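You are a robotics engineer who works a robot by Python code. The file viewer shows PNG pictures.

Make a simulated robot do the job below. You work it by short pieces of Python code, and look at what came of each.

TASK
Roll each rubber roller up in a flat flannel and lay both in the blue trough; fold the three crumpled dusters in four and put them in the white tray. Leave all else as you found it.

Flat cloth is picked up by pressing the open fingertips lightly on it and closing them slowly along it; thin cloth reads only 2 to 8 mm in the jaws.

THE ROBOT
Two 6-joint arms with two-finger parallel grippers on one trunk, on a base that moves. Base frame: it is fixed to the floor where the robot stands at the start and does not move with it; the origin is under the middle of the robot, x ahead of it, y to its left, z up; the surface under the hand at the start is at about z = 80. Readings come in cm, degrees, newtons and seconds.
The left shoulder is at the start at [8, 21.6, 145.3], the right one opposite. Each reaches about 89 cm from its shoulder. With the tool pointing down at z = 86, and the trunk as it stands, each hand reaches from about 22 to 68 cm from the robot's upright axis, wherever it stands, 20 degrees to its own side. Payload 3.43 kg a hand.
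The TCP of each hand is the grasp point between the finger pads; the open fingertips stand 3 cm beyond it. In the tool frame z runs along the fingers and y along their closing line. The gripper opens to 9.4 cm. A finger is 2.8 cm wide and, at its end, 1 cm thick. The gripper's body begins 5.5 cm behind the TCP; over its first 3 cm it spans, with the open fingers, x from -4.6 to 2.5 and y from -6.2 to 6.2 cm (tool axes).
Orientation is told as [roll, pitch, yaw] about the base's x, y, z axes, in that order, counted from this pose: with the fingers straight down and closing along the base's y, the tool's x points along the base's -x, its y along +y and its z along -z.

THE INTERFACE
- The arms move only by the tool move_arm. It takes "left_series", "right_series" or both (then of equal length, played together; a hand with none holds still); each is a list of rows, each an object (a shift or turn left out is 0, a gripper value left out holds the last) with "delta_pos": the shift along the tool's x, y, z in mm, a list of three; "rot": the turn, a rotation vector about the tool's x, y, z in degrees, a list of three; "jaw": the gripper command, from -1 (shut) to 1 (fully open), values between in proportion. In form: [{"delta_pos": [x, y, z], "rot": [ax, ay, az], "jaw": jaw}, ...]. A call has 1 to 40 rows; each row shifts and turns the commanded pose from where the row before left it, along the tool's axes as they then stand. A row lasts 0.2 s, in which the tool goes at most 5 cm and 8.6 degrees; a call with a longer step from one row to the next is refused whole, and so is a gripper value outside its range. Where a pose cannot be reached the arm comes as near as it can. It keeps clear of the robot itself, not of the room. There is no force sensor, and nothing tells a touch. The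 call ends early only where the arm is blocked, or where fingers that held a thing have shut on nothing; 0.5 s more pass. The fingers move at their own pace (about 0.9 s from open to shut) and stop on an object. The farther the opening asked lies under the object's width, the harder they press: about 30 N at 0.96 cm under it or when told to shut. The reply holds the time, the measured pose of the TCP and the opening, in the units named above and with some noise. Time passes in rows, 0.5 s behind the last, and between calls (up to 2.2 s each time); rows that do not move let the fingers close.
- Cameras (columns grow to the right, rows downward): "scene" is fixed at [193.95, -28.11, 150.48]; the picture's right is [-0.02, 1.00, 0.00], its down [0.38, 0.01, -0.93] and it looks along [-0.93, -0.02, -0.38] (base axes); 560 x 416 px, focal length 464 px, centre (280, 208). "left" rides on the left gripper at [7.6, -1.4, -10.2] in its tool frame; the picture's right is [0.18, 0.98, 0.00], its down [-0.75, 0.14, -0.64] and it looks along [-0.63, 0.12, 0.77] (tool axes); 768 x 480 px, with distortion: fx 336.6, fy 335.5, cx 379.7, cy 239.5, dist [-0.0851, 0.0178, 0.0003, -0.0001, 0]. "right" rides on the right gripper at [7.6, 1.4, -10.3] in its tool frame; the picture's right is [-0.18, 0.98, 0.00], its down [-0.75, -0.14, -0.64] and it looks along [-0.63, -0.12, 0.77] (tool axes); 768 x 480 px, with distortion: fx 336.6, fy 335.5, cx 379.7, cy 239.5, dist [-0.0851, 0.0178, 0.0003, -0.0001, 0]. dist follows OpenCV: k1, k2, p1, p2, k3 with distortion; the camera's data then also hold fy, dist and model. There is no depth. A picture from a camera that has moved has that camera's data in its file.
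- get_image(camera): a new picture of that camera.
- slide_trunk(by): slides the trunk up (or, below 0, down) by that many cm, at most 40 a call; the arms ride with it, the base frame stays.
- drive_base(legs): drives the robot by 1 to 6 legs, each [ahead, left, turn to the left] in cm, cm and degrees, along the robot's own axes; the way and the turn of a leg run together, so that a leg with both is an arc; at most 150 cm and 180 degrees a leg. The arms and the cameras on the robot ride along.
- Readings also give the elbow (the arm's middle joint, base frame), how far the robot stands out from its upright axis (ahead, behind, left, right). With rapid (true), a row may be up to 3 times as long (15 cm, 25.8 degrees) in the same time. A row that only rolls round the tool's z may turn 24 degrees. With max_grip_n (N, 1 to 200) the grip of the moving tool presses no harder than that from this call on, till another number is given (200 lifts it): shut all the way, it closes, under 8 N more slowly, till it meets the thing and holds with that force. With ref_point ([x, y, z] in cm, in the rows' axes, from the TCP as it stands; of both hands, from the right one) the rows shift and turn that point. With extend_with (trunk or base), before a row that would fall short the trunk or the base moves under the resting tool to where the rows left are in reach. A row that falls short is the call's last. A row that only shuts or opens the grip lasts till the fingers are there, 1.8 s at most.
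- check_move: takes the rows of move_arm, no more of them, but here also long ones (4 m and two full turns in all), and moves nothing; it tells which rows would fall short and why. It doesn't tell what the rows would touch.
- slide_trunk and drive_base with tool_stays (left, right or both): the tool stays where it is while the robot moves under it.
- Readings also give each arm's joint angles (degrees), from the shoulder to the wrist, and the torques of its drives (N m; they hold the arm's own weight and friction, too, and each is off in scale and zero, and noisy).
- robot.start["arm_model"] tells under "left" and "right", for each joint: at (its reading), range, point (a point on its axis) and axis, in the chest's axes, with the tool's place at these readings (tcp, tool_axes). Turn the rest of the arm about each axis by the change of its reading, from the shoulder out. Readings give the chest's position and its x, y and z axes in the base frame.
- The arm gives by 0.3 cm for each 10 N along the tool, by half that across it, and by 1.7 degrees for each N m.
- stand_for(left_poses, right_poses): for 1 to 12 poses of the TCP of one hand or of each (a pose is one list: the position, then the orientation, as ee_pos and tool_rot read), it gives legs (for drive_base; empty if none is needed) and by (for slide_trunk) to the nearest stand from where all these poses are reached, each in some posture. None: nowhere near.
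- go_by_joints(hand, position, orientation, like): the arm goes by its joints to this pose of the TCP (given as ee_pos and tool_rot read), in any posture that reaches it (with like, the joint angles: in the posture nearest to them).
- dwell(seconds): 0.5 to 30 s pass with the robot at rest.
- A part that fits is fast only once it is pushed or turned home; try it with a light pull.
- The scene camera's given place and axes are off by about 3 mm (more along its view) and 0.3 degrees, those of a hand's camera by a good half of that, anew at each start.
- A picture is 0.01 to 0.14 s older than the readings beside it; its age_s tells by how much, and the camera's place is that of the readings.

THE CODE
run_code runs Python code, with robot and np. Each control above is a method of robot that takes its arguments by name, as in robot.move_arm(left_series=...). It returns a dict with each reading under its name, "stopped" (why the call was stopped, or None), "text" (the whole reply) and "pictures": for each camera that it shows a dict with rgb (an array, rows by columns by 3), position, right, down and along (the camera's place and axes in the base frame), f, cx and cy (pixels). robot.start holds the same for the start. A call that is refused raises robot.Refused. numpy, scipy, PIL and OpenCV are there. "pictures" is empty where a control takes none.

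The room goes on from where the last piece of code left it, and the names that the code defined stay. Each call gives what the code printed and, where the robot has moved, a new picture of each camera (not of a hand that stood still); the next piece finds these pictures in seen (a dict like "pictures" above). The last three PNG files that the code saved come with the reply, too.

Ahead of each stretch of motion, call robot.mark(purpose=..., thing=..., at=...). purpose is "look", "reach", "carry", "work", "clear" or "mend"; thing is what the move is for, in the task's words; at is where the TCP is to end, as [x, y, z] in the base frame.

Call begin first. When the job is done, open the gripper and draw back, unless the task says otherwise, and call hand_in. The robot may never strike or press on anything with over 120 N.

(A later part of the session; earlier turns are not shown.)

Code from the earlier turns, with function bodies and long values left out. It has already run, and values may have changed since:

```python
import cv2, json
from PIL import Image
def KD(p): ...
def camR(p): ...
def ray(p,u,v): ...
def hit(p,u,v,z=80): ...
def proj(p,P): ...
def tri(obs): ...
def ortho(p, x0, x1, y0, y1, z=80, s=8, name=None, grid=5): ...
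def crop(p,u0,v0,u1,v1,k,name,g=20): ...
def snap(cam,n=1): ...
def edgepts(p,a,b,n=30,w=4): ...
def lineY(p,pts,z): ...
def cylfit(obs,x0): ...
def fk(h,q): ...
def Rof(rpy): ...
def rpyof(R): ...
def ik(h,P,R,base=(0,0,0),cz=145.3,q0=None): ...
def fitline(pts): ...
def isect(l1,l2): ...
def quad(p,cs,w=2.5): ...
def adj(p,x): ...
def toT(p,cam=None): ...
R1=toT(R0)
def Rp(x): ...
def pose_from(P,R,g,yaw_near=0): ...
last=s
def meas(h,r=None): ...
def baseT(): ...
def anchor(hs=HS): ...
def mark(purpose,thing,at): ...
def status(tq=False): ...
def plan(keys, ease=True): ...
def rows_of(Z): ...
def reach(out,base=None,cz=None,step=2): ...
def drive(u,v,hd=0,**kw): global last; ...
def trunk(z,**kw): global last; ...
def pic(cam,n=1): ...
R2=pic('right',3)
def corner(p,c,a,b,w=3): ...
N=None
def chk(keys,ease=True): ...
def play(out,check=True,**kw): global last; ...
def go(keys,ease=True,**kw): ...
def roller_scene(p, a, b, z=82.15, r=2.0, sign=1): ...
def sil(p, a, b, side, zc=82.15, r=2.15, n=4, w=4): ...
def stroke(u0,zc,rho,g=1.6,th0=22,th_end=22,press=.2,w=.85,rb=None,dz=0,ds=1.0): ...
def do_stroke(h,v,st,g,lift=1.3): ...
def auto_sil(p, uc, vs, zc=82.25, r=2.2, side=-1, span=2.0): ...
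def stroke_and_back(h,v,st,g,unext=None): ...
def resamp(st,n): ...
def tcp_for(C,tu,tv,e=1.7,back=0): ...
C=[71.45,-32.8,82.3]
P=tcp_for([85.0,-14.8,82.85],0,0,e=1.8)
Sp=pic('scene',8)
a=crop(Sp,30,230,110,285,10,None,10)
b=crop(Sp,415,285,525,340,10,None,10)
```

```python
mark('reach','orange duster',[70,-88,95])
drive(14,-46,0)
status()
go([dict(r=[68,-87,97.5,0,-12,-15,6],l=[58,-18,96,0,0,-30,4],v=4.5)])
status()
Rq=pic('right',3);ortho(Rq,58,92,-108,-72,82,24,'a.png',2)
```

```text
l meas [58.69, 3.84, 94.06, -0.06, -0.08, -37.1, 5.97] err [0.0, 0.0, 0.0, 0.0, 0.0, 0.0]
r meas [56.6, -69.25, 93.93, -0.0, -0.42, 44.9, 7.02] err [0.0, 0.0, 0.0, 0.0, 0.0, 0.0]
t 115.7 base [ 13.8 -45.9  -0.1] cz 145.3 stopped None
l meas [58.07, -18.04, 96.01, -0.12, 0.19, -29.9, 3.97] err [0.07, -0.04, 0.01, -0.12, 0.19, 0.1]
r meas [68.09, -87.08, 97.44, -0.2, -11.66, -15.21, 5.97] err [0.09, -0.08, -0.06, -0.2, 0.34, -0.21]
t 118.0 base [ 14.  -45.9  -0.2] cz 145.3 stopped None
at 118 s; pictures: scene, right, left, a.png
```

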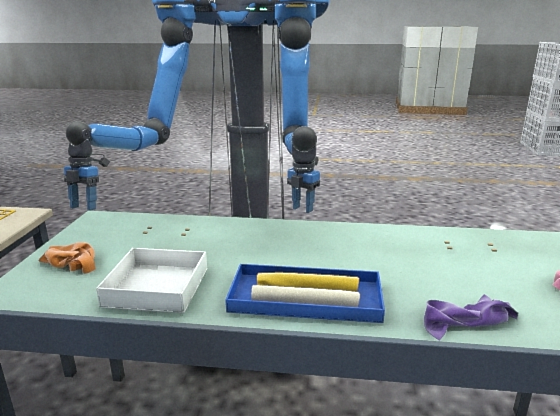

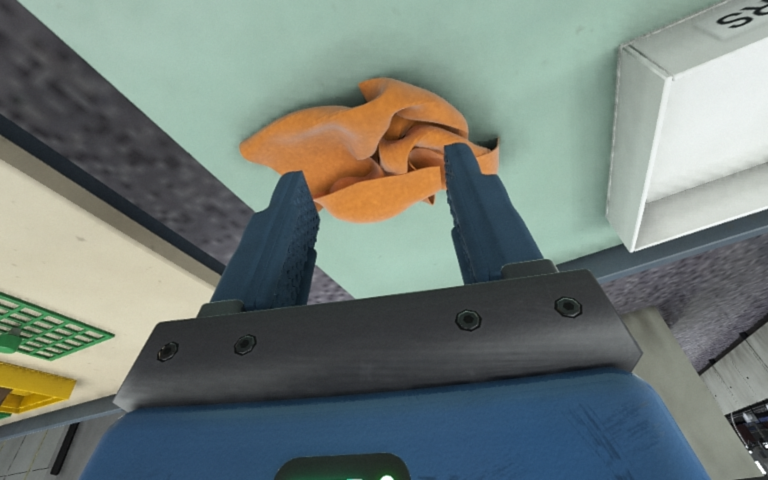

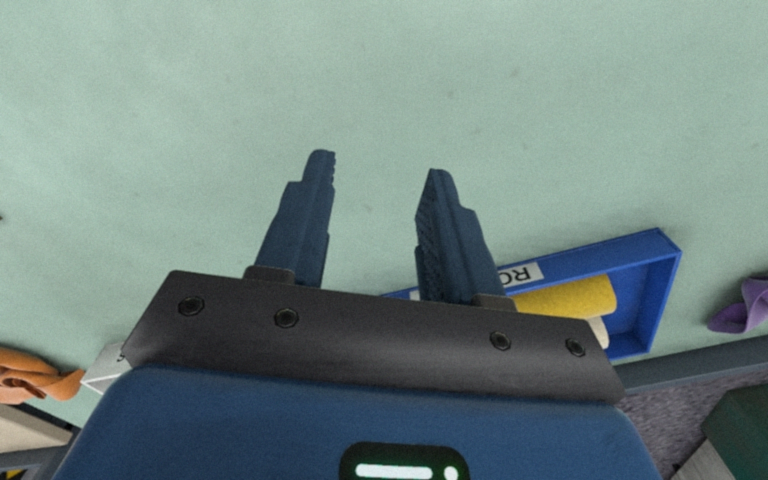

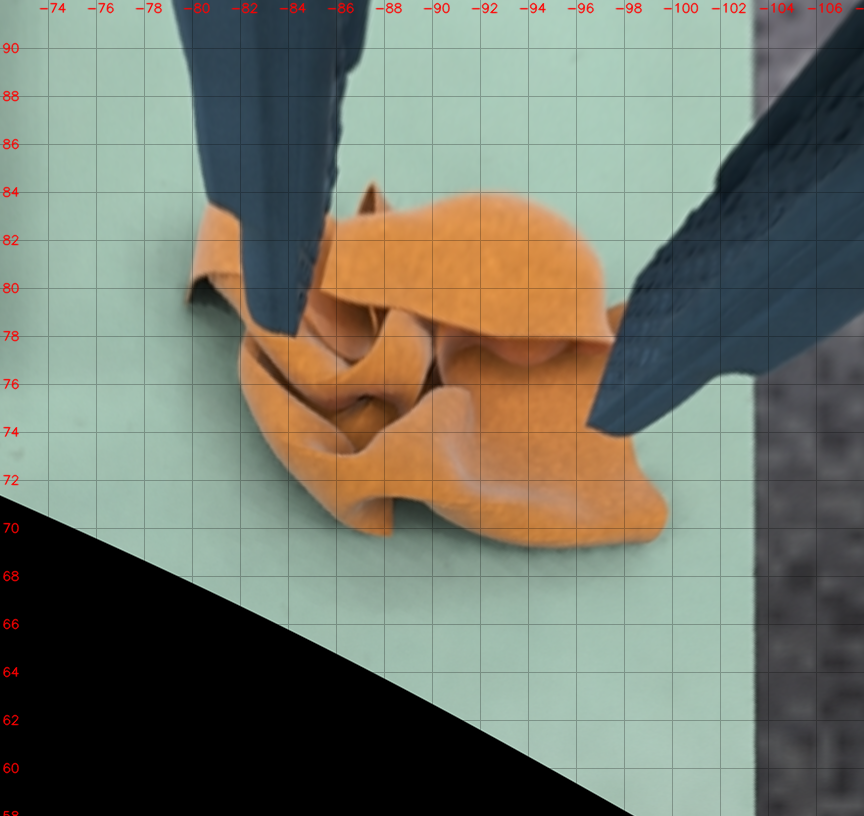

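```python
O1=Rq
crop(O1,230,65,520,235,5,'a.png')
a=crop(R1,0,320,130,420,6,None);b=crop(R2,0,275,170,375,6,None);Image.fromarray(np.hstack([a,b])).save('b.png')
OL=pic('left',4);crop(OL,0,335,110,415,8,'c.png',10)
```

```text
at 118 s; pictures: a.png, b.png, c.png
```

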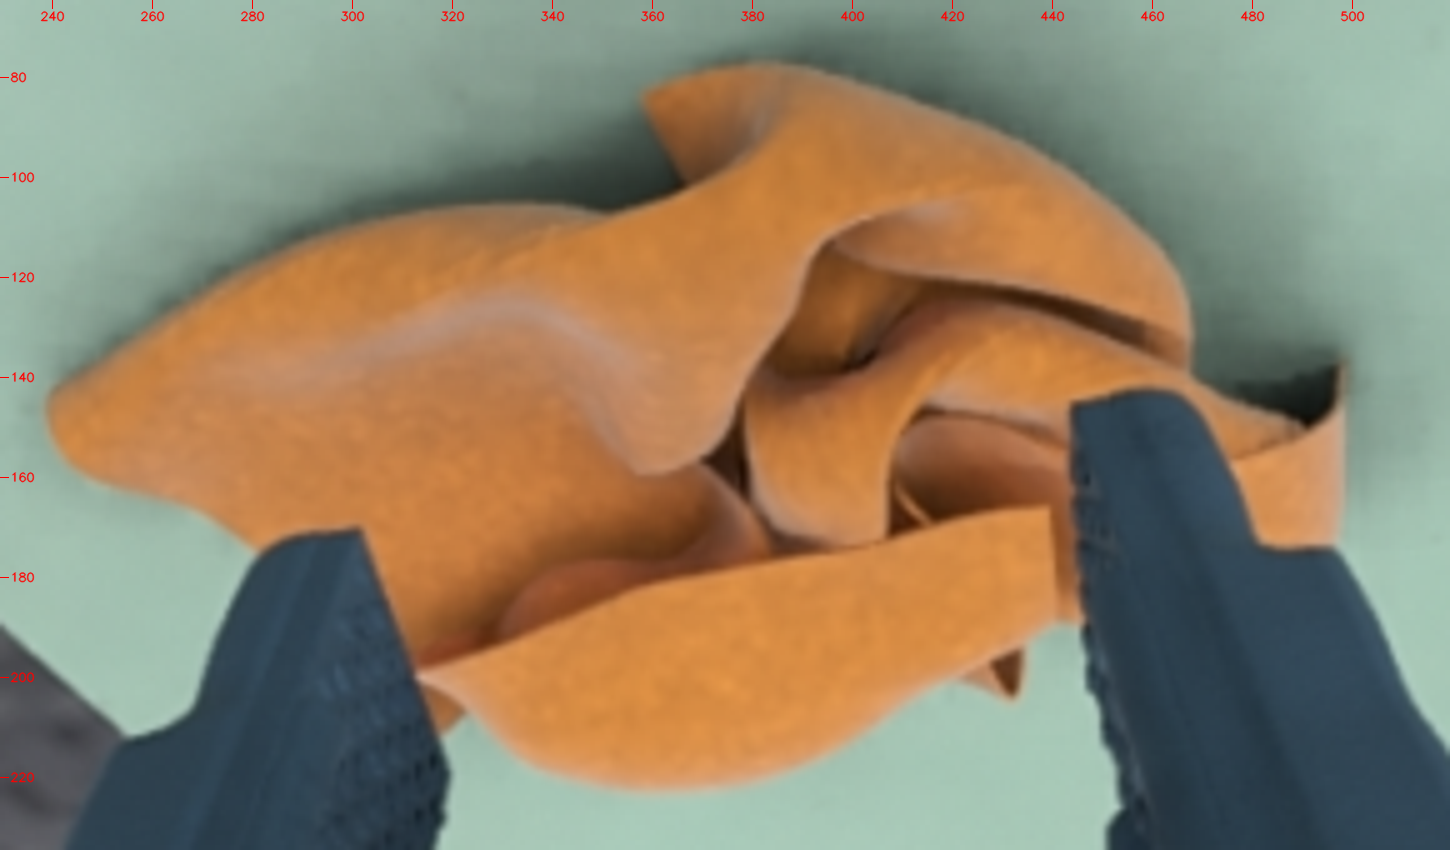

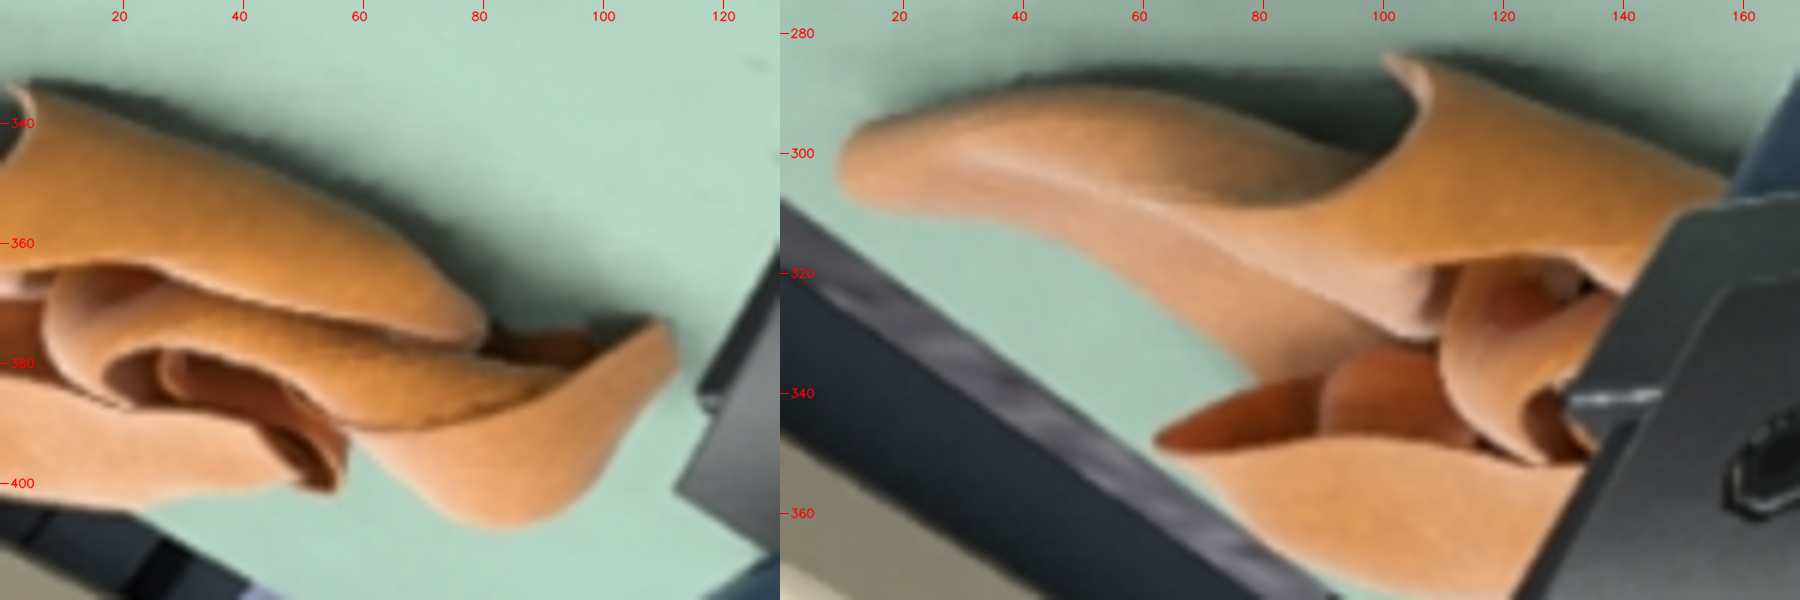

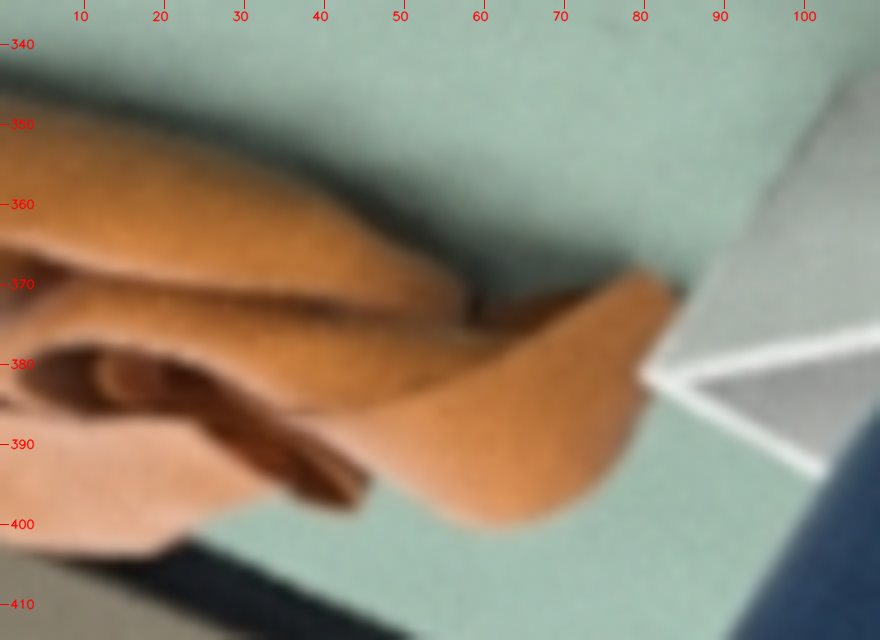

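```python
SO=pic('scene',8);crop(SO,30,232,105,282,16,'a.png',5)
def epi(p,q,p2,zs=(80,82,84,86,88)): return [(z,hit(p,*q,z).round(1)[:2].tolist(),proj(p2,hit(p,*q,z)).round(1).tolist()) for z in zs]
print('c1',epi(O1,(439.5,166),SO),'\n',epi(O1,(439.5,166),R1),'\n',epi(O1,(439.5,166),OL))
print('c2',epi(O1,(498,137),SO),'\n',epi(O1,(498,137),R1))
print('c3',epi(O1,(358,84),R2))
print('edge',epi(O1,(313,199),R2))
```

```text
c1 [(80, [81.7, -85.5], [74.8, 268.6]), (82, [80.0, -85.3], [77.0, 260.1]), (84, [78.2, -85.2], [79.2, 251.7]), (86, [76.5, -85.1], [81.4, 243.4]), (88, [74.8, -85.0], [83.6, 235.2])] 
 [(80, [81.7, -85.5], [78.5, 372.9]), (82, [80.0, -85.3], [62.5, 379.6]), (84, [78.2, -85.2], [44.5, 387.2]), (86, [76.5, -85.1], [24.1, 395.8]), (88, [74.8, -85.0], [0.5, 405.7])] 
 [(80, [81.7, -85.5], [58.0, 372.3]), (82, [80.0, -85.3], [41.0, 378.2]), (84, [78.2, -85.2], [22.1, 384.8]), (86, [76.5, -85.1], [0.9, 392.2]), (88, [74.8, -85.0], [-23.2, 400.6])]
c2 [(80, [81.1, -79.4], [94.6, 268.8]), (82, [79.4, -79.8], [95.2, 260.2]), (84, [77.7, -80.1], [95.8, 251.8]), (86, [76.0, -80.5], [96.4, 243.5]), (88, [74.3, -80.8], [97.0, 235.2])] 
 [(80, [81.1, -79.4], [110.8, 370.7]), (82, [79.4, -79.8], [93.5, 377.6]), (84, [77.7, -80.1], [74.2, 385.3]), (86, [76.0, -80.5], [52.6, 394.0]), (88, [74.3, -80.8], [27.8, 404.0])]
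c3 [(80, [70.6, -88.7], [101.5, 281.8]), (82, [69.7, -88.3], [86.6, 290.1]), (84, [68.8, -87.9], [69.7, 299.4]), (86, [68.0, -87.6], [50.5, 310.1]), (88, [67.1, -87.2], [28.3, 322.3])]
edge [(80, [79.2, -98.7], [85.6, 336.3]), (82, [77.7, -97.5], [73.5, 342.2]), (84, [76.2, -96.4], [59.7, 348.9]), (86, [74.6, -95.2], [43.9, 356.7]), (88, [73.1, -94.1], [25.2, 365.8])]
at 118 s; pictures: a.png
```

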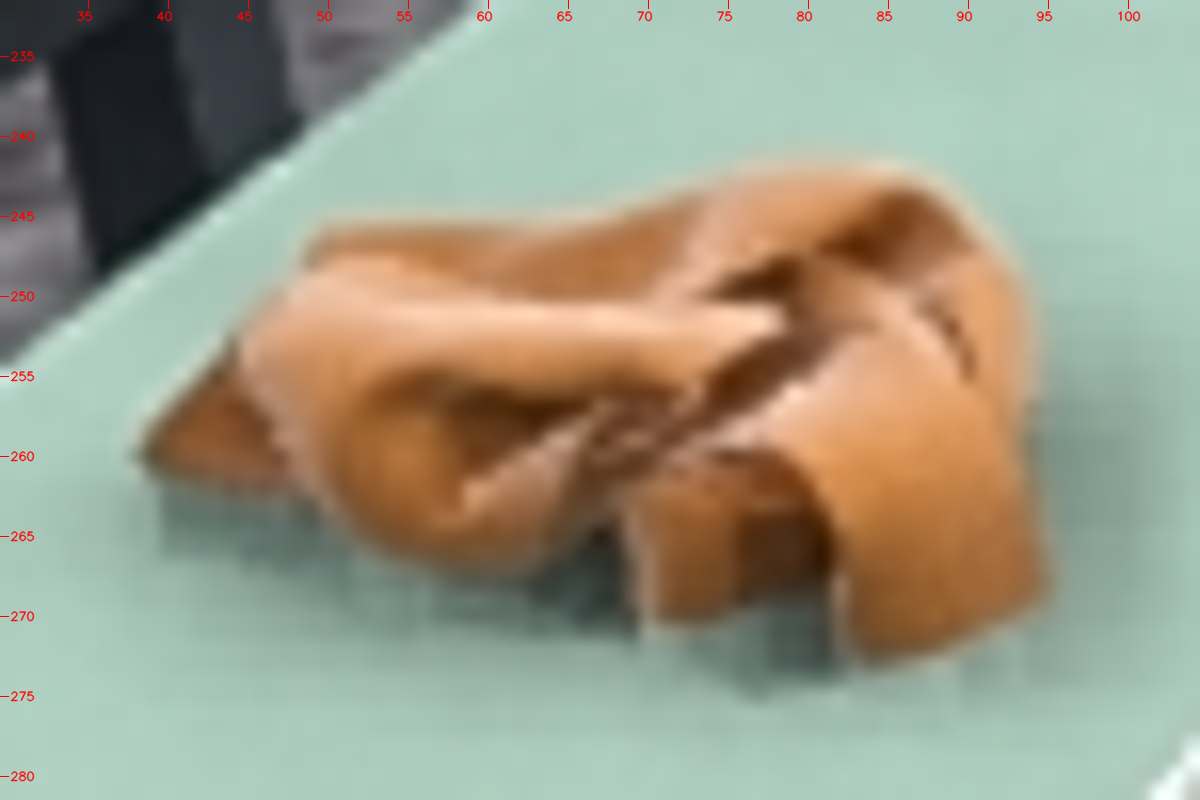

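```python
def tip_pose(T,tu,tv,yaw,g,back=0):
    z=Rp([0,0,0,tu,tv,0])[:,2];return list(np.array(T,float)-(3+back)*z)+[tu,tv,yaw,g]
c1=np.array([78.1,-85.2,84.1])
pre=tip_pose(c1+[.9,-.9,0],-28,-28,45,3.2,back=5.5);print(pre)
mark('reach','orange duster corner',tip_pose(c1+[1,-1,0],-28,-28,45,3))
go([dict(r=pre)])
O2=pic('right',4);print(proj(O2,c1));status()
crop(O2,220,0,560,260,4,'a.png')
```

```text
[np.float64(75.16898527731469), np.float64(-82.2689852773147), np.float64(90.64955360227984), -28, -28, 45, 3.2]
[399.75918453 139.92739182]
l meas [58.1, -18.1, 95.99, -0.12, 0.19, -30.0, 3.97] err [0.1, -0.1, -0.01, -0.12, 0.19, 0.0]
r meas [75.26, -82.33, 90.57, -27.68, -27.9, 45.06, 3.16] err [0.09, -0.06, -0.08, 0.32, 0.1, 0.06]
t 120.3 base [ 14.  -46.   -0.2] cz 145.3 stopped None
at 120 s; pictures: scene, right, a.png
```

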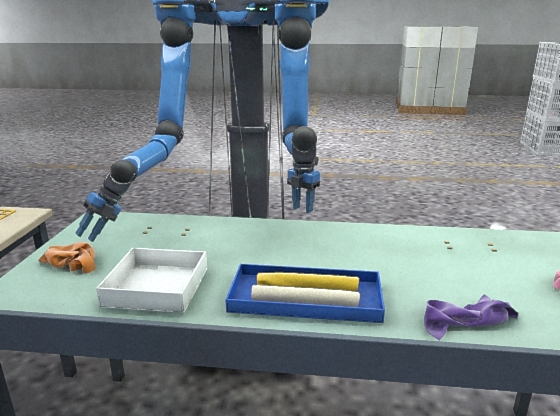

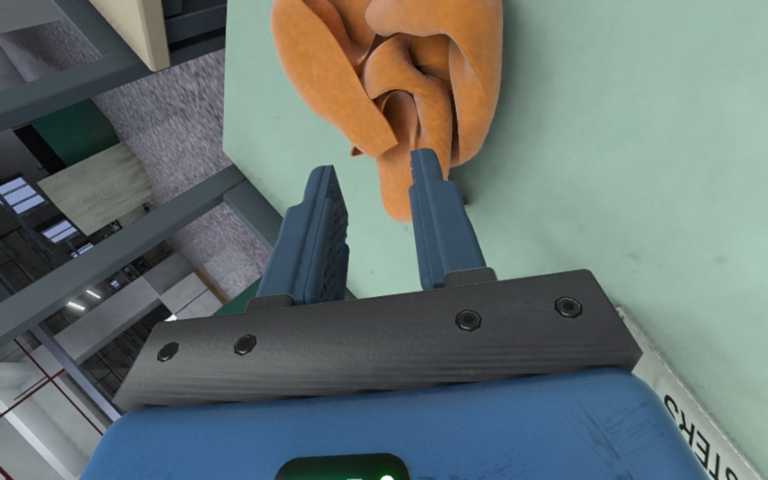

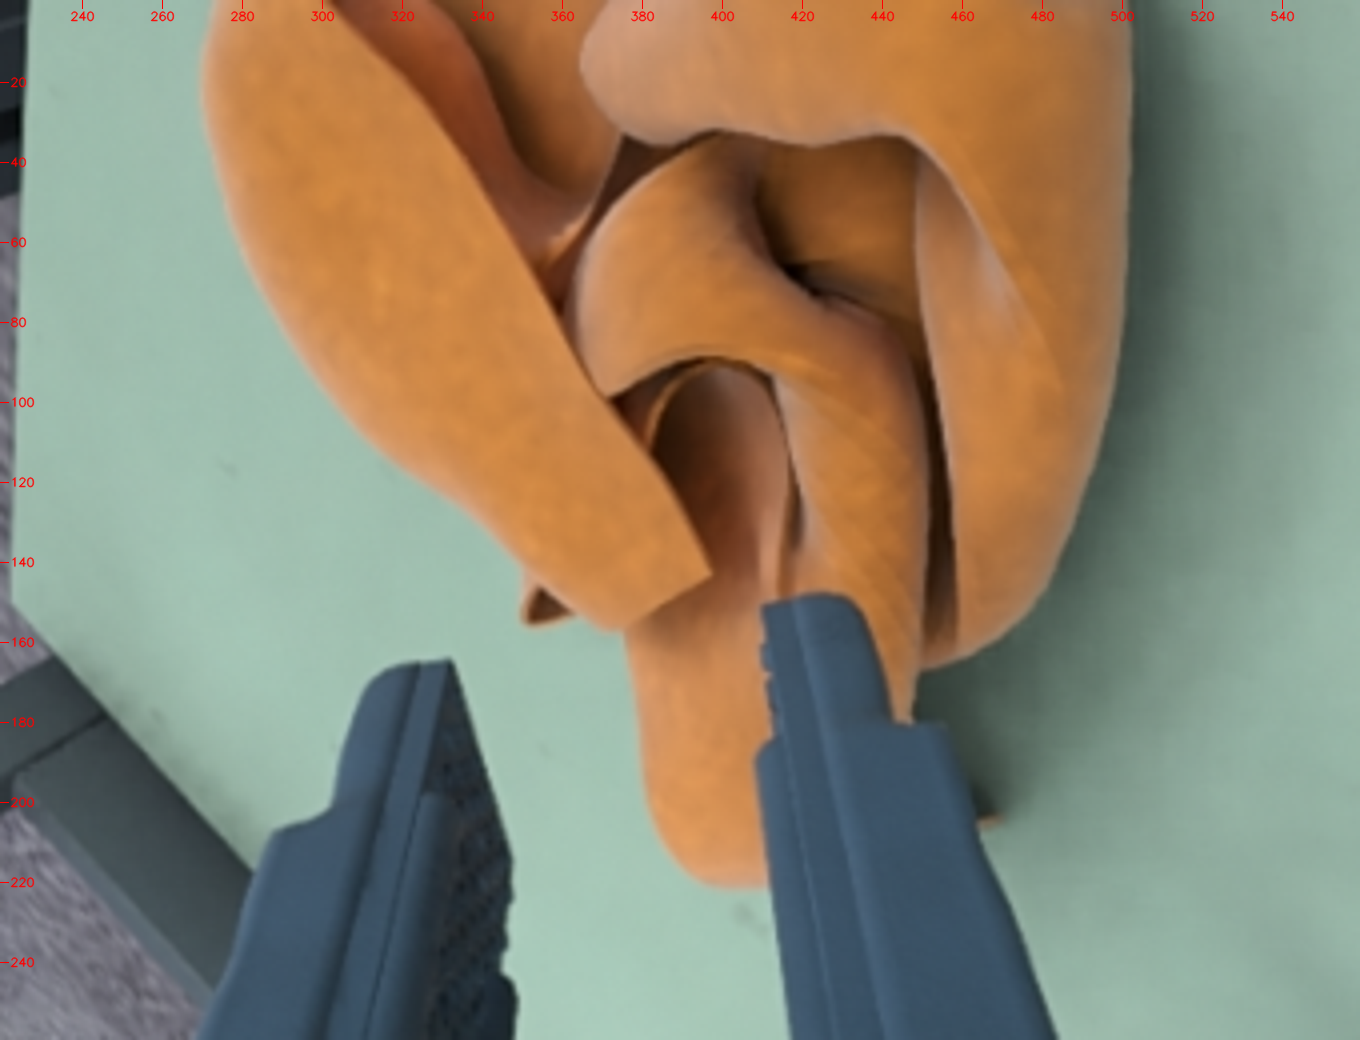

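```python
print(tri([(O1,439.5,166),(O2,397,143)]),tri([(O1,441,187),(O2,376,157)]),tri([(O1,407,172),(O2,371,99)]))
def sweep(pa,pb,x0,x1,y0,y1,z0=80,z1=87.5,s=16,win=7,dz=.1):
    xs=x1-(np.arange(int((x1-x0)*s))+.5)/s; ys=y1-(np.arange(int((y1-y0)*s))+.5)/s
    X,Y=np.meshgrid(xs,ys,indexing='ij');gs=[np.log(p['rgb'].astype(np.float32).mean(2)+8) for p in(pa,pb)]
    zs=np.arange(z0,z1,dz);sc=[]
    for z in zs:
        P=np.stack([X,Y,np.full_like(X,z)],-1);f=[]
        for p,g in zip((pa,pb),gs):
            uv=proj(p,P).astype(np.float32);a=cv2.remap(g,uv[...,0],uv[...,1],cv2.INTER_CUBIC);a=cv2.GaussianBlur(a,(0,0),1.)-cv2.GaussianBlur(a,(0,0),3.);f.append(np.tanh(a/.01))
        B=lambda a:cv2.GaussianBlur(a,(0,0),win)
        sc.append(B(f[0]*f[1])/np.sqrt(B(f[0]**2)*B(f[1]**2)+1e-4))
    sc=np.array(sc);return xs,ys,zs[sc.argmax(0)],sc.max(0)
xs,ys,Zm,Sm=sweep(O1,O2,72,86,-96,-78,s=20,win=8)
im=cv2.applyColorMap(((Zm-80)/7.5*255).astype(np.uint8),cv2.COLORMAP_TURBO)[...,::-1].copy();im[Sm<.4]=0
X,Y=np.meshgrid(xs,ys,indexing='ij');uv=proj(O2,np.stack([X,Y,Zm],-1)).astype(np.float32);tx=cv2.remap(O2['rgb'],uv[...,0],uv[...,1],cv2.INTER_LINEAR)
Image.fromarray(np.hstack([im,tx,ortho(O2,72,86,-96,-78,84,20,None,2)])).resize((1620,420)).save('a.png')
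print('   ',' '.join('%5.0f'%y for y in ys[10:260:20]))
for i in range(50,250,20): print('%.0f '%xs[i],' '.join('%5.1f'%Zm[i,j] if Sm[i,j]>.4 else '    .' for j in range(10,260,20)))
```

```text
(array([ 77.56, -85.11,  84.86]), [0.08, 0.08]) (array([ 80.7 , -85.77,  83.95]), [0.08, 0.08]) (array([ 77.32, -87.79,  84.32]), [0.09, 0.09])
      -79   -80   -81   -82   -83   -84   -85   -86   -87   -88   -89   -90   -91
83      .     .     .     .     .     .     .     .     .     .     .  80.1     .
82      .     .     .     .     .     .     .     .     .  83.7     .     .     .
81   80.0     .     .     .     .     .     .     .     .     .     .     .     .
80   80.5  80.4     .     .     .     .     .     .     .     .  85.2  85.7  85.5
79   81.3  81.3     .     .     .     .     .     .     .     .  85.8  86.0     .
78   83.3  83.0     .  80.0     .     .     .     .     .     .     .     .     .
77      .  83.9  82.6  80.2  82.3     .     .  83.3  84.8  83.4     .     .     .
76      .  84.8  83.6  80.7  80.5  82.6     .  83.7  85.4  83.6  84.7  82.2  84.6
75      .  85.6     .  81.5  81.2  83.3  82.9  84.2     .  83.1     .  81.7  81.5
74      .     .     .     .  81.6  83.8  83.5     .  82.0  81.9  81.5     .     .
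at 120 s; pictures: a.png
```

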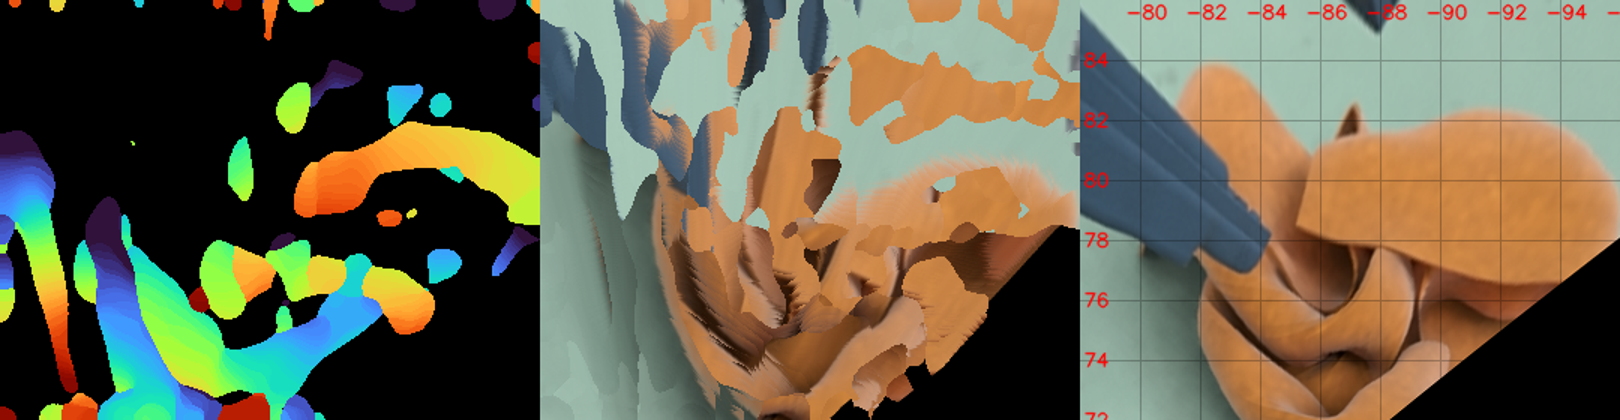

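```python
T=[79.25,-86.6,83.5]
go([dict(r=tip_pose(T,-28,-28,45,3.2,back=3.5),v=2),dict(r=tip_pose(T,-28,-28,45,3.2),v=1.2)])
O3=pic('right');a=crop(O3,260,40,500,260,3,None)
go([dict(r=[N]*6+[0],n=5),dict(r=[N],n=2)],ease=False)
status(True)
b=crop(pic('right'),260,40,500,260,3,None);Image.fromarray(np.hstack([a,b])).save('a.png')
```

```text
l meas [58.08, -18.1, 96.0, -0.12, 0.19, -30.0, 3.97] err [0.08, -0.1, 0.0, -0.12, 0.19, 0.0] tq [-0.61, 5.72, 0.67, 9.71, 0.05, 0.13, 0.06]
r meas [77.98, -85.38, 85.73, -27.67, -27.77, 45.1, 0.19] err [0.08, -0.13, -0.08, 0.33, 0.23, 0.1] tq [-0.37, 15.93, 0.25, 7.59, -0.42, 0.47, -0.16]
t 130.4 base [ 14.  -46.   -0.2] cz 145.3 stopped None
at 130 s; pictures: scene, right, a.png
```

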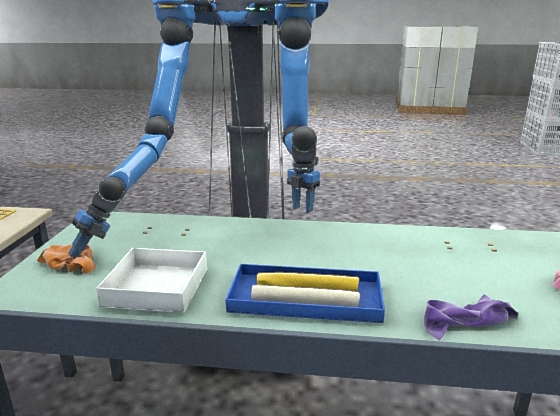

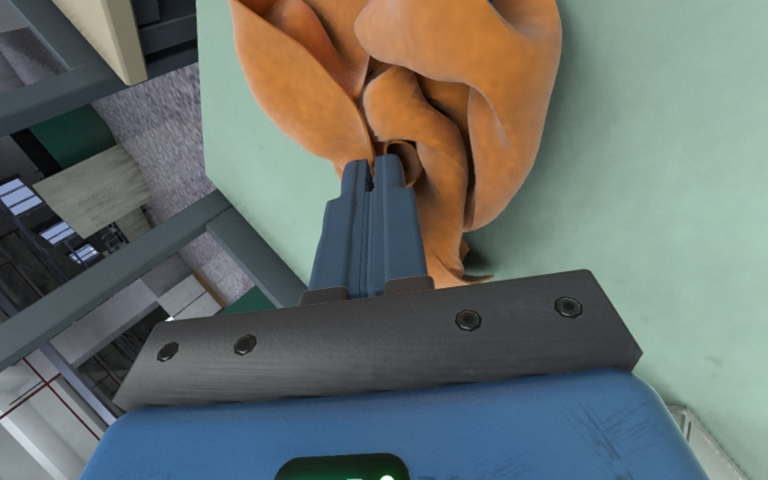

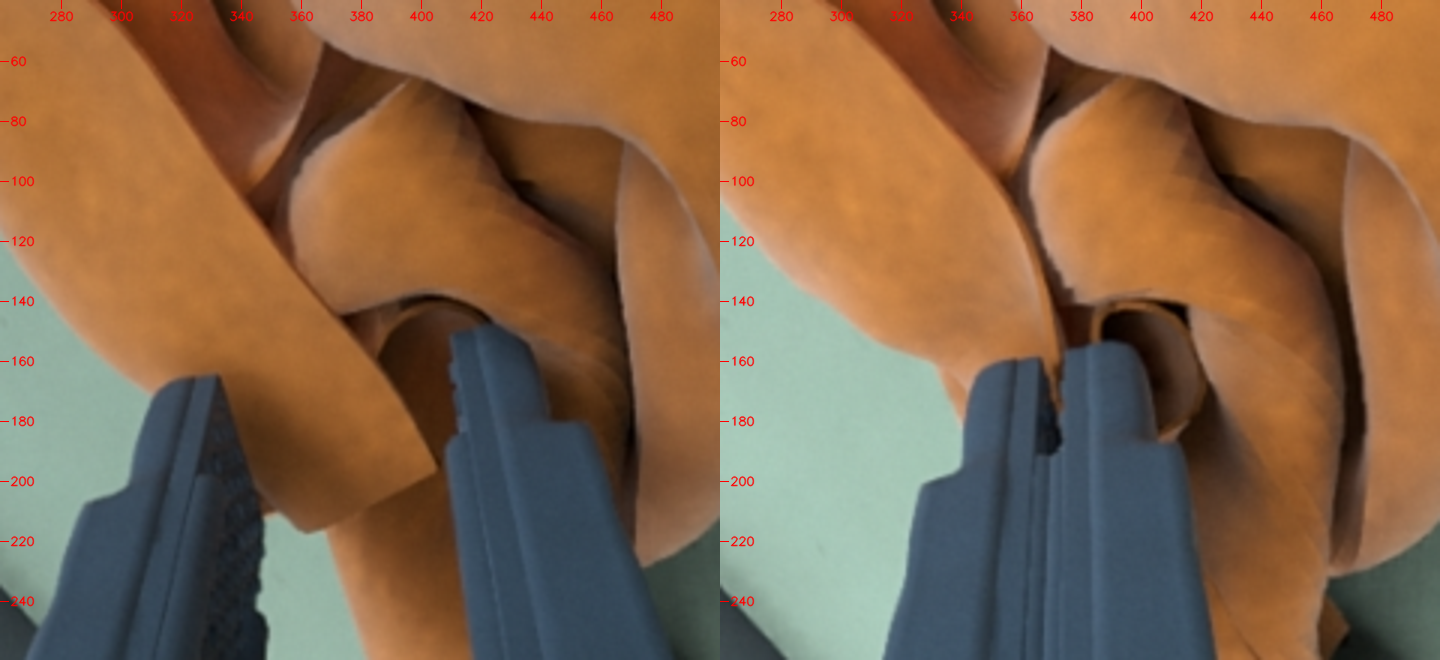

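```python
mark('carry','orange duster',tip_pose([62,-50,127],0,-60,90,0))
keys=[dict(r=tip_pose([78,-87,92],-24,-32,50,0),v=2.5),dict(r=tip_pose([74,-87,112],-12,-48,68,0),v=4),dict(r=tip_pose([69,-80,126],-3,-60,85,0),v=4),dict(r=tip_pose([62,-50,127],0,-60,90,0),v=3.5)]
go(keys);status(True)
crop(pic('scene',3),150,60,330,290,5,'a.png')
```

```text
Traceback (most recent call last):
  File "code48", line 4, in <module>
    go(keys);status(True)
    ~~^^^^^^
  File "code16", line 18, in go
    def go(keys,ease=True,**kw): return play(plan(keys,ease),**kw)
                                        ~~~~^^^^^^^^^^^^^^^^^^^^^^
  File "code16", line 9, in play
    if 'every row is in reach' not in c['text']: raise RuntimeError('chunk %d: '%i+c['text'])
                                                 ^^^^^^^^^^^^^^^^^^^^^^^^^^^^^^^^^^^^^^^^^^^^
RuntimeError: chunk 0: right hand would fall short: row 16, 17, 18, 19, 20, 21, 22, 23 (row 16: joint 3 at its end (1 is at the shoulder); short by 0.5 cm and 0.0 degrees; another posture of the arm reaches the last pose; with extend_with the robot looks for a place from which the rows are in reach)
at 130 s; pictures: scene
```

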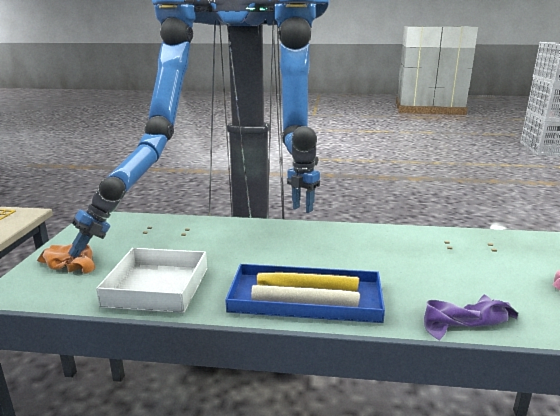

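```python
def feas(h,pose,base=None,cz=None,q0=None):
    b,c=baseT();q,e=ik(h,pose[:3],Rp(pose),base or b,cz or c,q0 if q0 is not None else last[h+'_joint angles']);return e<.05,q
for z in(127,120,112,105):
  for u,v in((60,-50),(66,-50),(72,-50),(70,-66),(72,-80)):
    print(z,u,v,[tv for tv in range(0,-111,-10) if feas('right',tip_pose([u,v,z],0,tv,90,0))[0]])
```

```text
127 60 -50 [-90, -100, -110]
127 66 -50 [-50, -60, -70, -80, -90, -100, -110]
127 72 -50 [-50, -60, -70, -80, -90, -100, -110]
127 70 -66 [-50, -60, -70, -80, -90, -100, -110]
127 72 -80 [-50, -60, -70, -80, -90, -100, -110]
120 60 -50 [-50, -60, -70, -80, -90, -100, -110]
120 66 -50 [-40, -50, -60, -70, -80, -90, -100, -110]
120 72 -50 [-40, -50, -60, -70, -80, -90, -100, -110]
120 70 -66 [-40, -50, -60, -70, -80, -90, -100, -110]
120 72 -80 [-40, -50, -60, -70, -80, -90, -100, -110]
112 60 -50 [-40, -50, -60, -70, -80, -90, -100, -110]
112 66 -50 [-30, -40, -50, -60, -70, -80, -90, -100, -110]
112 72 -50 [-30, -40, -50, -60, -70, -80, -90, -100, -110]
112 70 -66 [-30, -40, -50, -60, -70, -80, -90, -100]
112 72 -80 [-30, -40, -50, -60, -70, -80, -90, -100, -110]
105 60 -50 [-20, -30, -40, -50, -60, -70, -80, -90, -100, -110]
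105 66 -50 [-20, -30, -40, -50, -60, -70, -80, -90, -100, -110]
105 72 -50 [-10, -20, -30, -40, -50, -60, -70, -80, -90, -100, -110]
105 70 -66 [-20, -30, -40, -50, -60, -70, -80, -90]
105 72 -80 [-10, -20, -30, -40, -50, -60, -70, -80, -90, -100, -110]
at 130 s; pictures: none, as the robot has not moved
```

```python
mark('carry','orange duster',tip_pose([68,-48,126],0,-55,90,0))
keys=[dict(r=tip_pose([78,-87,92],-24,-32,50,0),v=2.5),dict(r=tip_pose([74,-87,112],-12,-48,68,0),v=4),dict(r=tip_pose([71,-79,125],-3,-55,85,0),v=4),dict(r=tip_pose([68,-48,126],0,-55,90,0),v=3.5)]
go(keys);status(True)
crop(pic('scene',3),130,60,330,290,5,'a.png')
```

```text
l meas [58.08, -18.1, 96.0, -0.12, 0.19, -30.0, 3.97] err [0.08, -0.1, 0.0, -0.12, 0.19, 0.0] tq [-0.46, 5.26, 0.4, 9.75, 0.1, 0.18, 0.03]
r meas [65.69, -48.19, 127.72, -0.12, -54.8, 89.75, 0.19] err [0.15, -0.19, -0.0, -0.12, 0.2, -0.25] tq [0.04, 11.84, 0.26, 5.83, -0.2, 0.99, -0.25]
t 135.6 base [ 14.  -46.   -0.2] cz 145.3 stopped None
at 138 s; pictures: scene, right, a.png
```

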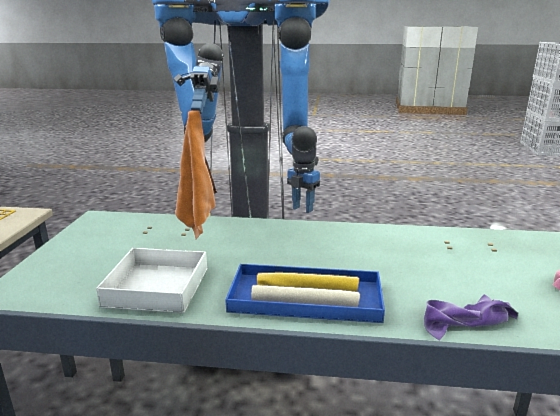

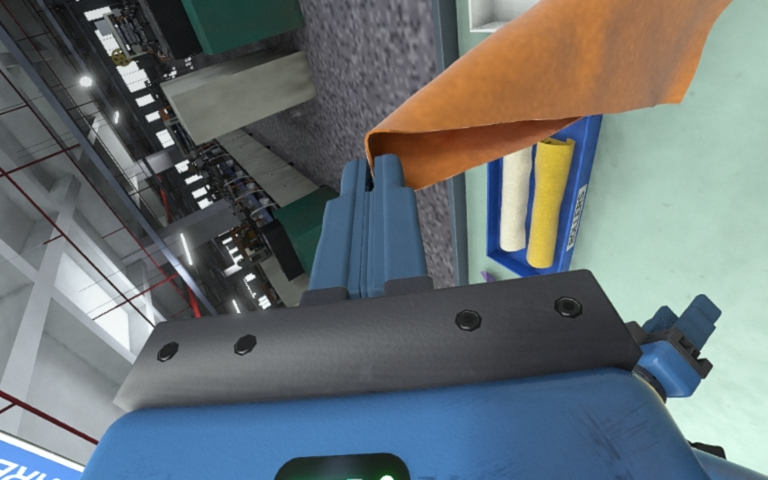

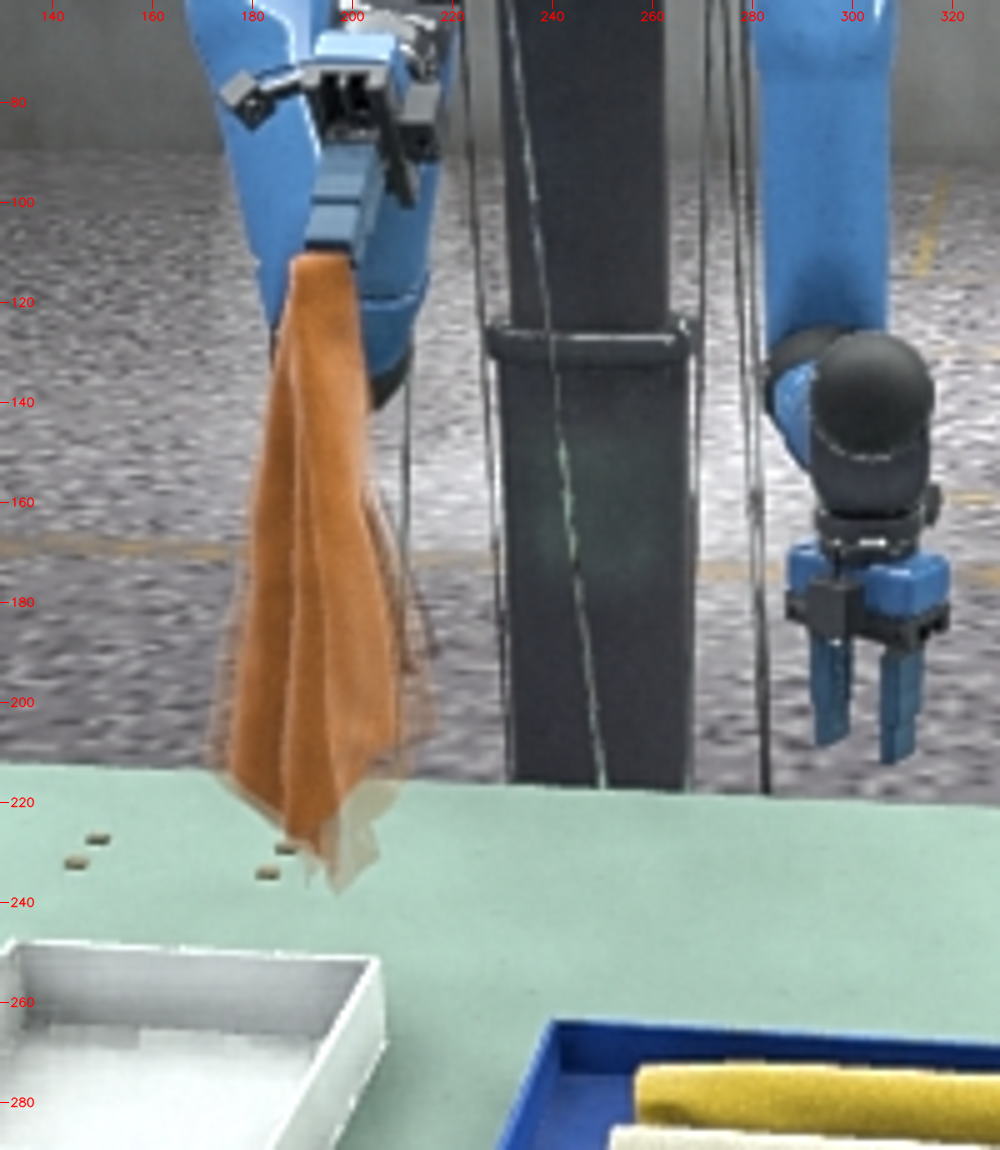

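```python
last=robot.dwell(seconds=2)
ps=[pic('scene') for i in range(4)]
Image.fromarray(np.hstack([crop(p,165,100,225,250,6,None,10) for p in ps])).save('a.png')
H1=pic('right');crop(H1,350,0,768,220,3,'b.png')
```

```text
at 142 s; pictures: scene, a.png, b.png
```

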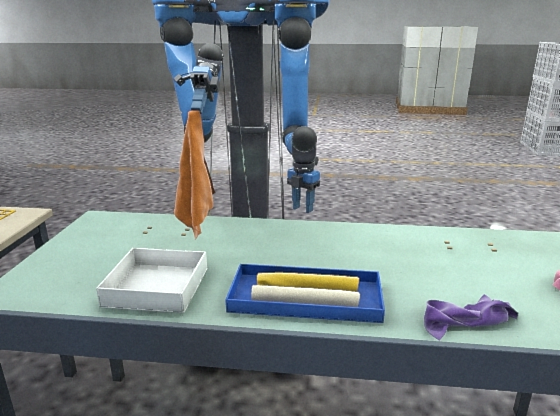

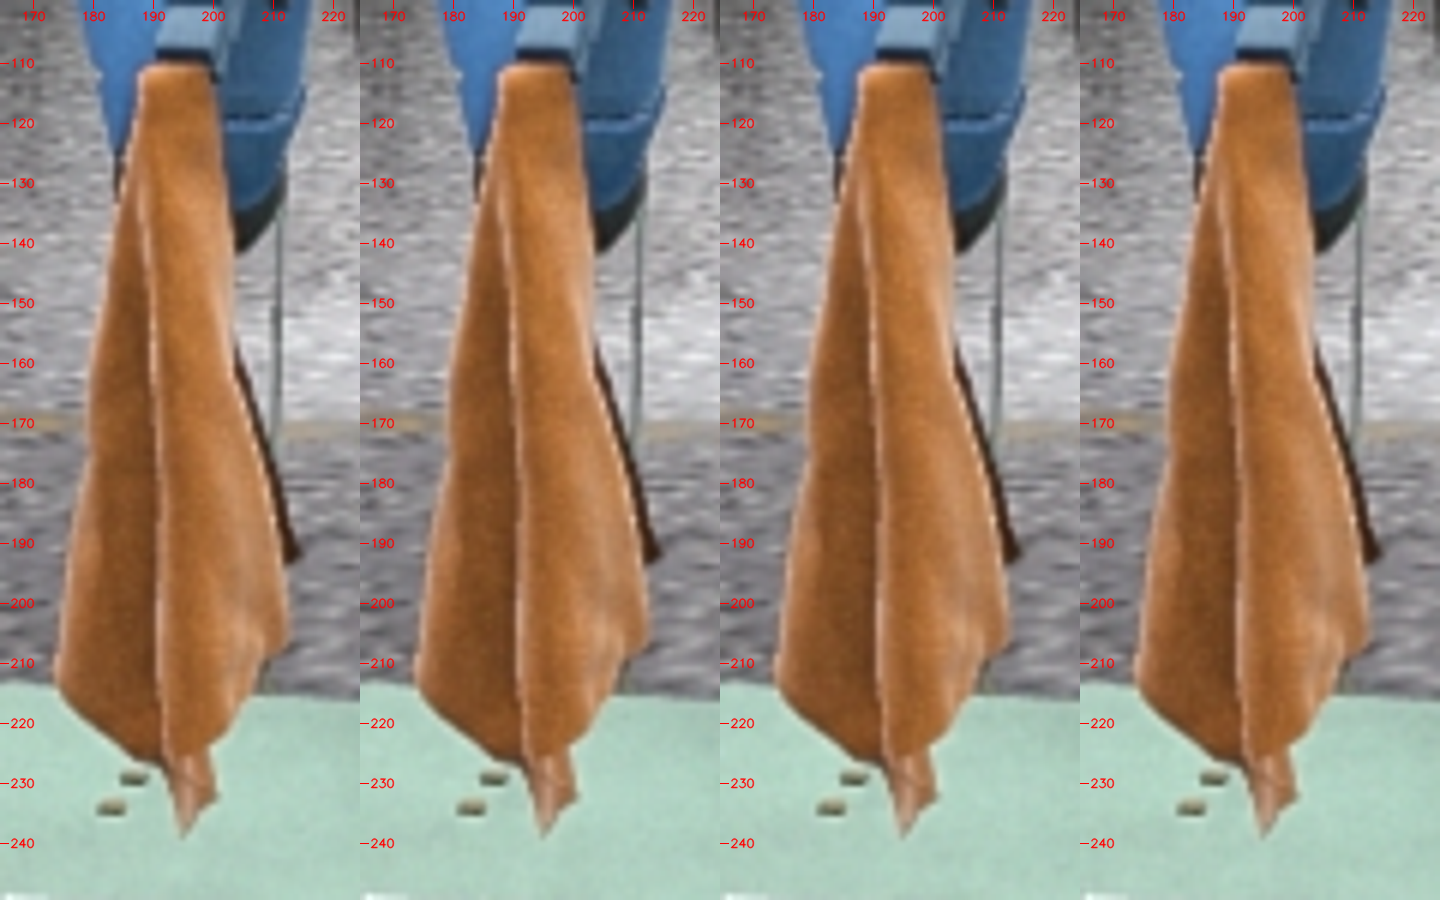

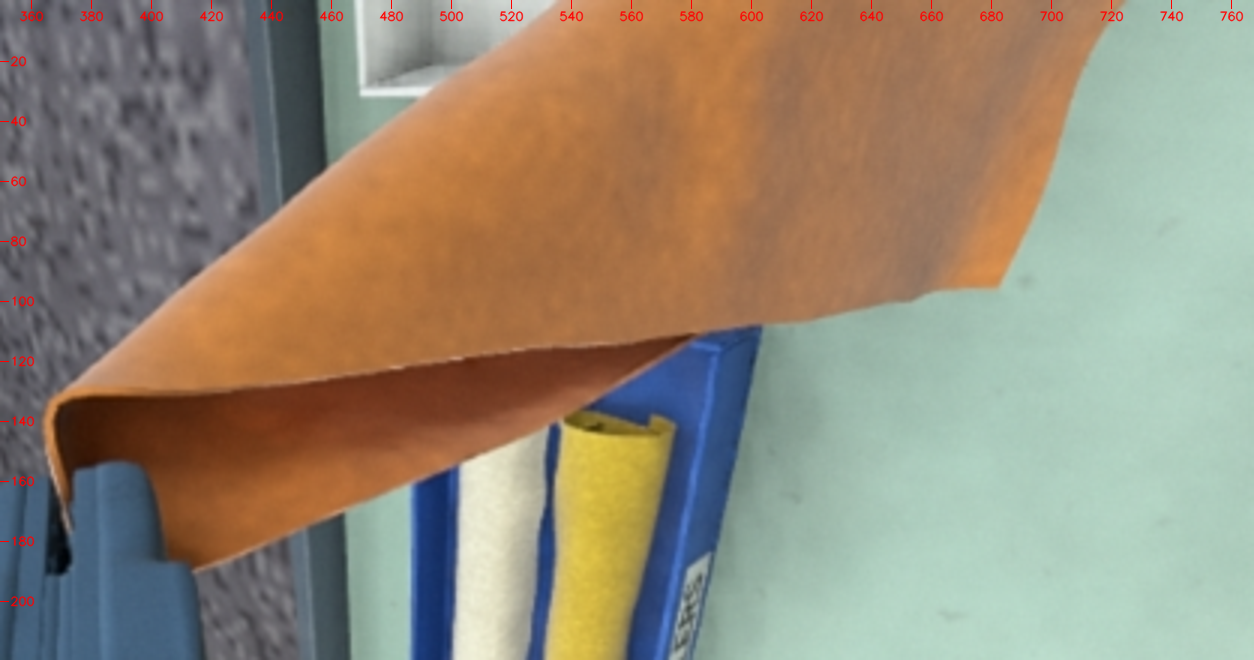

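```python
HS1=pic('scene',4)
print(tri([(H1,683,95),(HS1,214.8,191.7)]))
A=np.array([68,-48.2,126])
d=ray(H1,683,95)
for t in(26,28,30,32,34,36):
    P=H1['position']+t*d;print(t,P.round(1),np.linalg.norm(P-A).round(1),proj(HS1,P).round(1))
d=ray(HS1,214.8,191.7)
for u in(58,61,64,67,70):
    P=HS1['position']+d*(u-HS1['position'][0])/d[0];print(P.round(1),np.linalg.norm(P-A).round(1),proj(H1,P).round(1))
```

```text
(array([ 64.88, -45.05, 100.37]), [0.05, 0.05])
26 [ 62.8 -47.8 108.5] 18.3 [205.9 164.4]
28 [ 63.3 -47.2 106.6] 20.0 [207.9 170.6]
30 [ 63.7 -46.6 104.8] 21.7 [209.8 176.9]
32 [ 64.2 -46.  103. ] 23.5 [211.7 183. ]
34 [ 64.7 -45.4 101.1] 25.3 [213.6 189.2]
36 [ 65.2 -44.7  99.3] 27.1 [215.6 195.4]
[ 58.  -46.9  97.8] 30.0 [847.   67.5]
[ 61.  -46.1  98.9] 28.1 [762.8  83.3]
[ 64.  -45.2 100.1] 26.4 [699.2  93.9]
[ 67.  -44.4 101.2] 25.1 [646.1 102.4]
[ 70.  -43.6 102.3] 24.2 [599.9 109.8]
at 142 s; pictures: none, as the robot has not moved
```

```python
B=np.array([64.9,-45.05,100.4])
pre=tip_pose(B+[0,-1.5,.5],-70,0,-90,4,back=8);print(np.round(pre,1),feas('left',pre))
mark('reach','orange duster, second corner',tip_pose(B+[0,-1.5,.5],-70,0,-90,4))
go([dict(l=pre)]);status()
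H2=pic('left',3);print(proj(H2,B))
```

```text
[ 64.9 -36.2 104.7 -70.    0.  -90.    4. ] (True, array([  10.1,   12.7,    0. ,   85.5,   71.2, -102.1,  -85.6]))
l meas [64.9, -36.34, 104.54, -69.7, -0.14, -89.96, 3.97] err [0.0, -0.13, -0.12, 0.3, -0.14, 0.04]
r meas [65.73, -48.15, 127.68, -0.19, -54.8, 89.8, 0.19] err [0.18, -0.15, -0.04, -0.19, 0.2, -0.2]
t 145.2 base [ 14.  -46.   -0.2] cz 145.3 stopped None
[379.70526797 112.86573473]
at 145 s; pictures: scene, left
```

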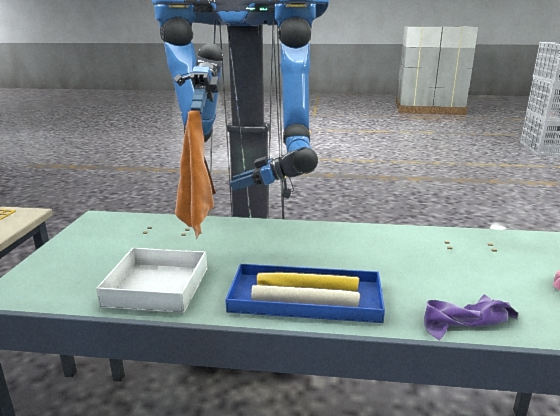

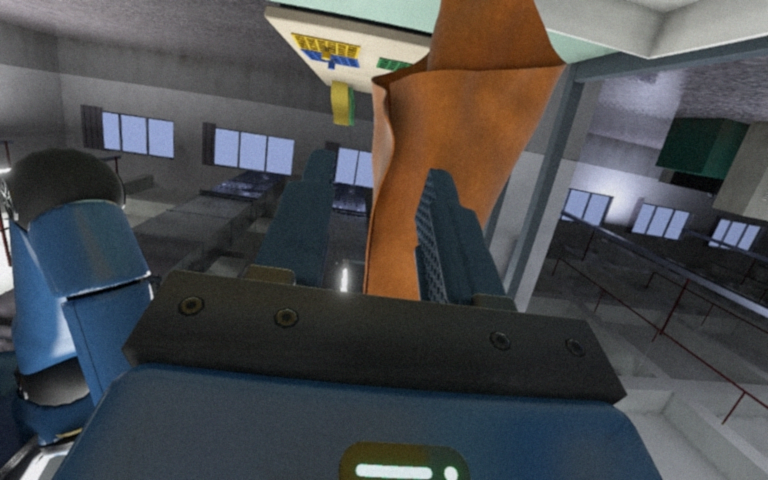

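```python
q=dict(H2);q['rgb']=(255*(H2['rgb']/255.)**.65).astype(np.uint8)
crop(q,330,0,590,300,4,'a.png')
for t in(30,32,33,34,35,36,38):
    P=H1['position']+t*ray(H1,683,95);print(t,P.round(1),proj(H2,P).round(1))
```

```text
30 [ 63.7 -46.6 104.8] [349.8 178.4]
32 [ 64.2 -46.  103. ] [361.3 152.8]
33 [ 64.5 -45.7 102. ] [367.6 139.1]
34 [ 64.7 -45.4 101.1] [374.1 124.7]
35 [ 64.9 -45.1 100.2] [381.  109.6]
36 [ 65.2 -44.7  99.3] [388.2  93.7]
38 [ 65.7 -44.1  97.4] [403.9  59.7]
at 145 s; pictures: a.png
```

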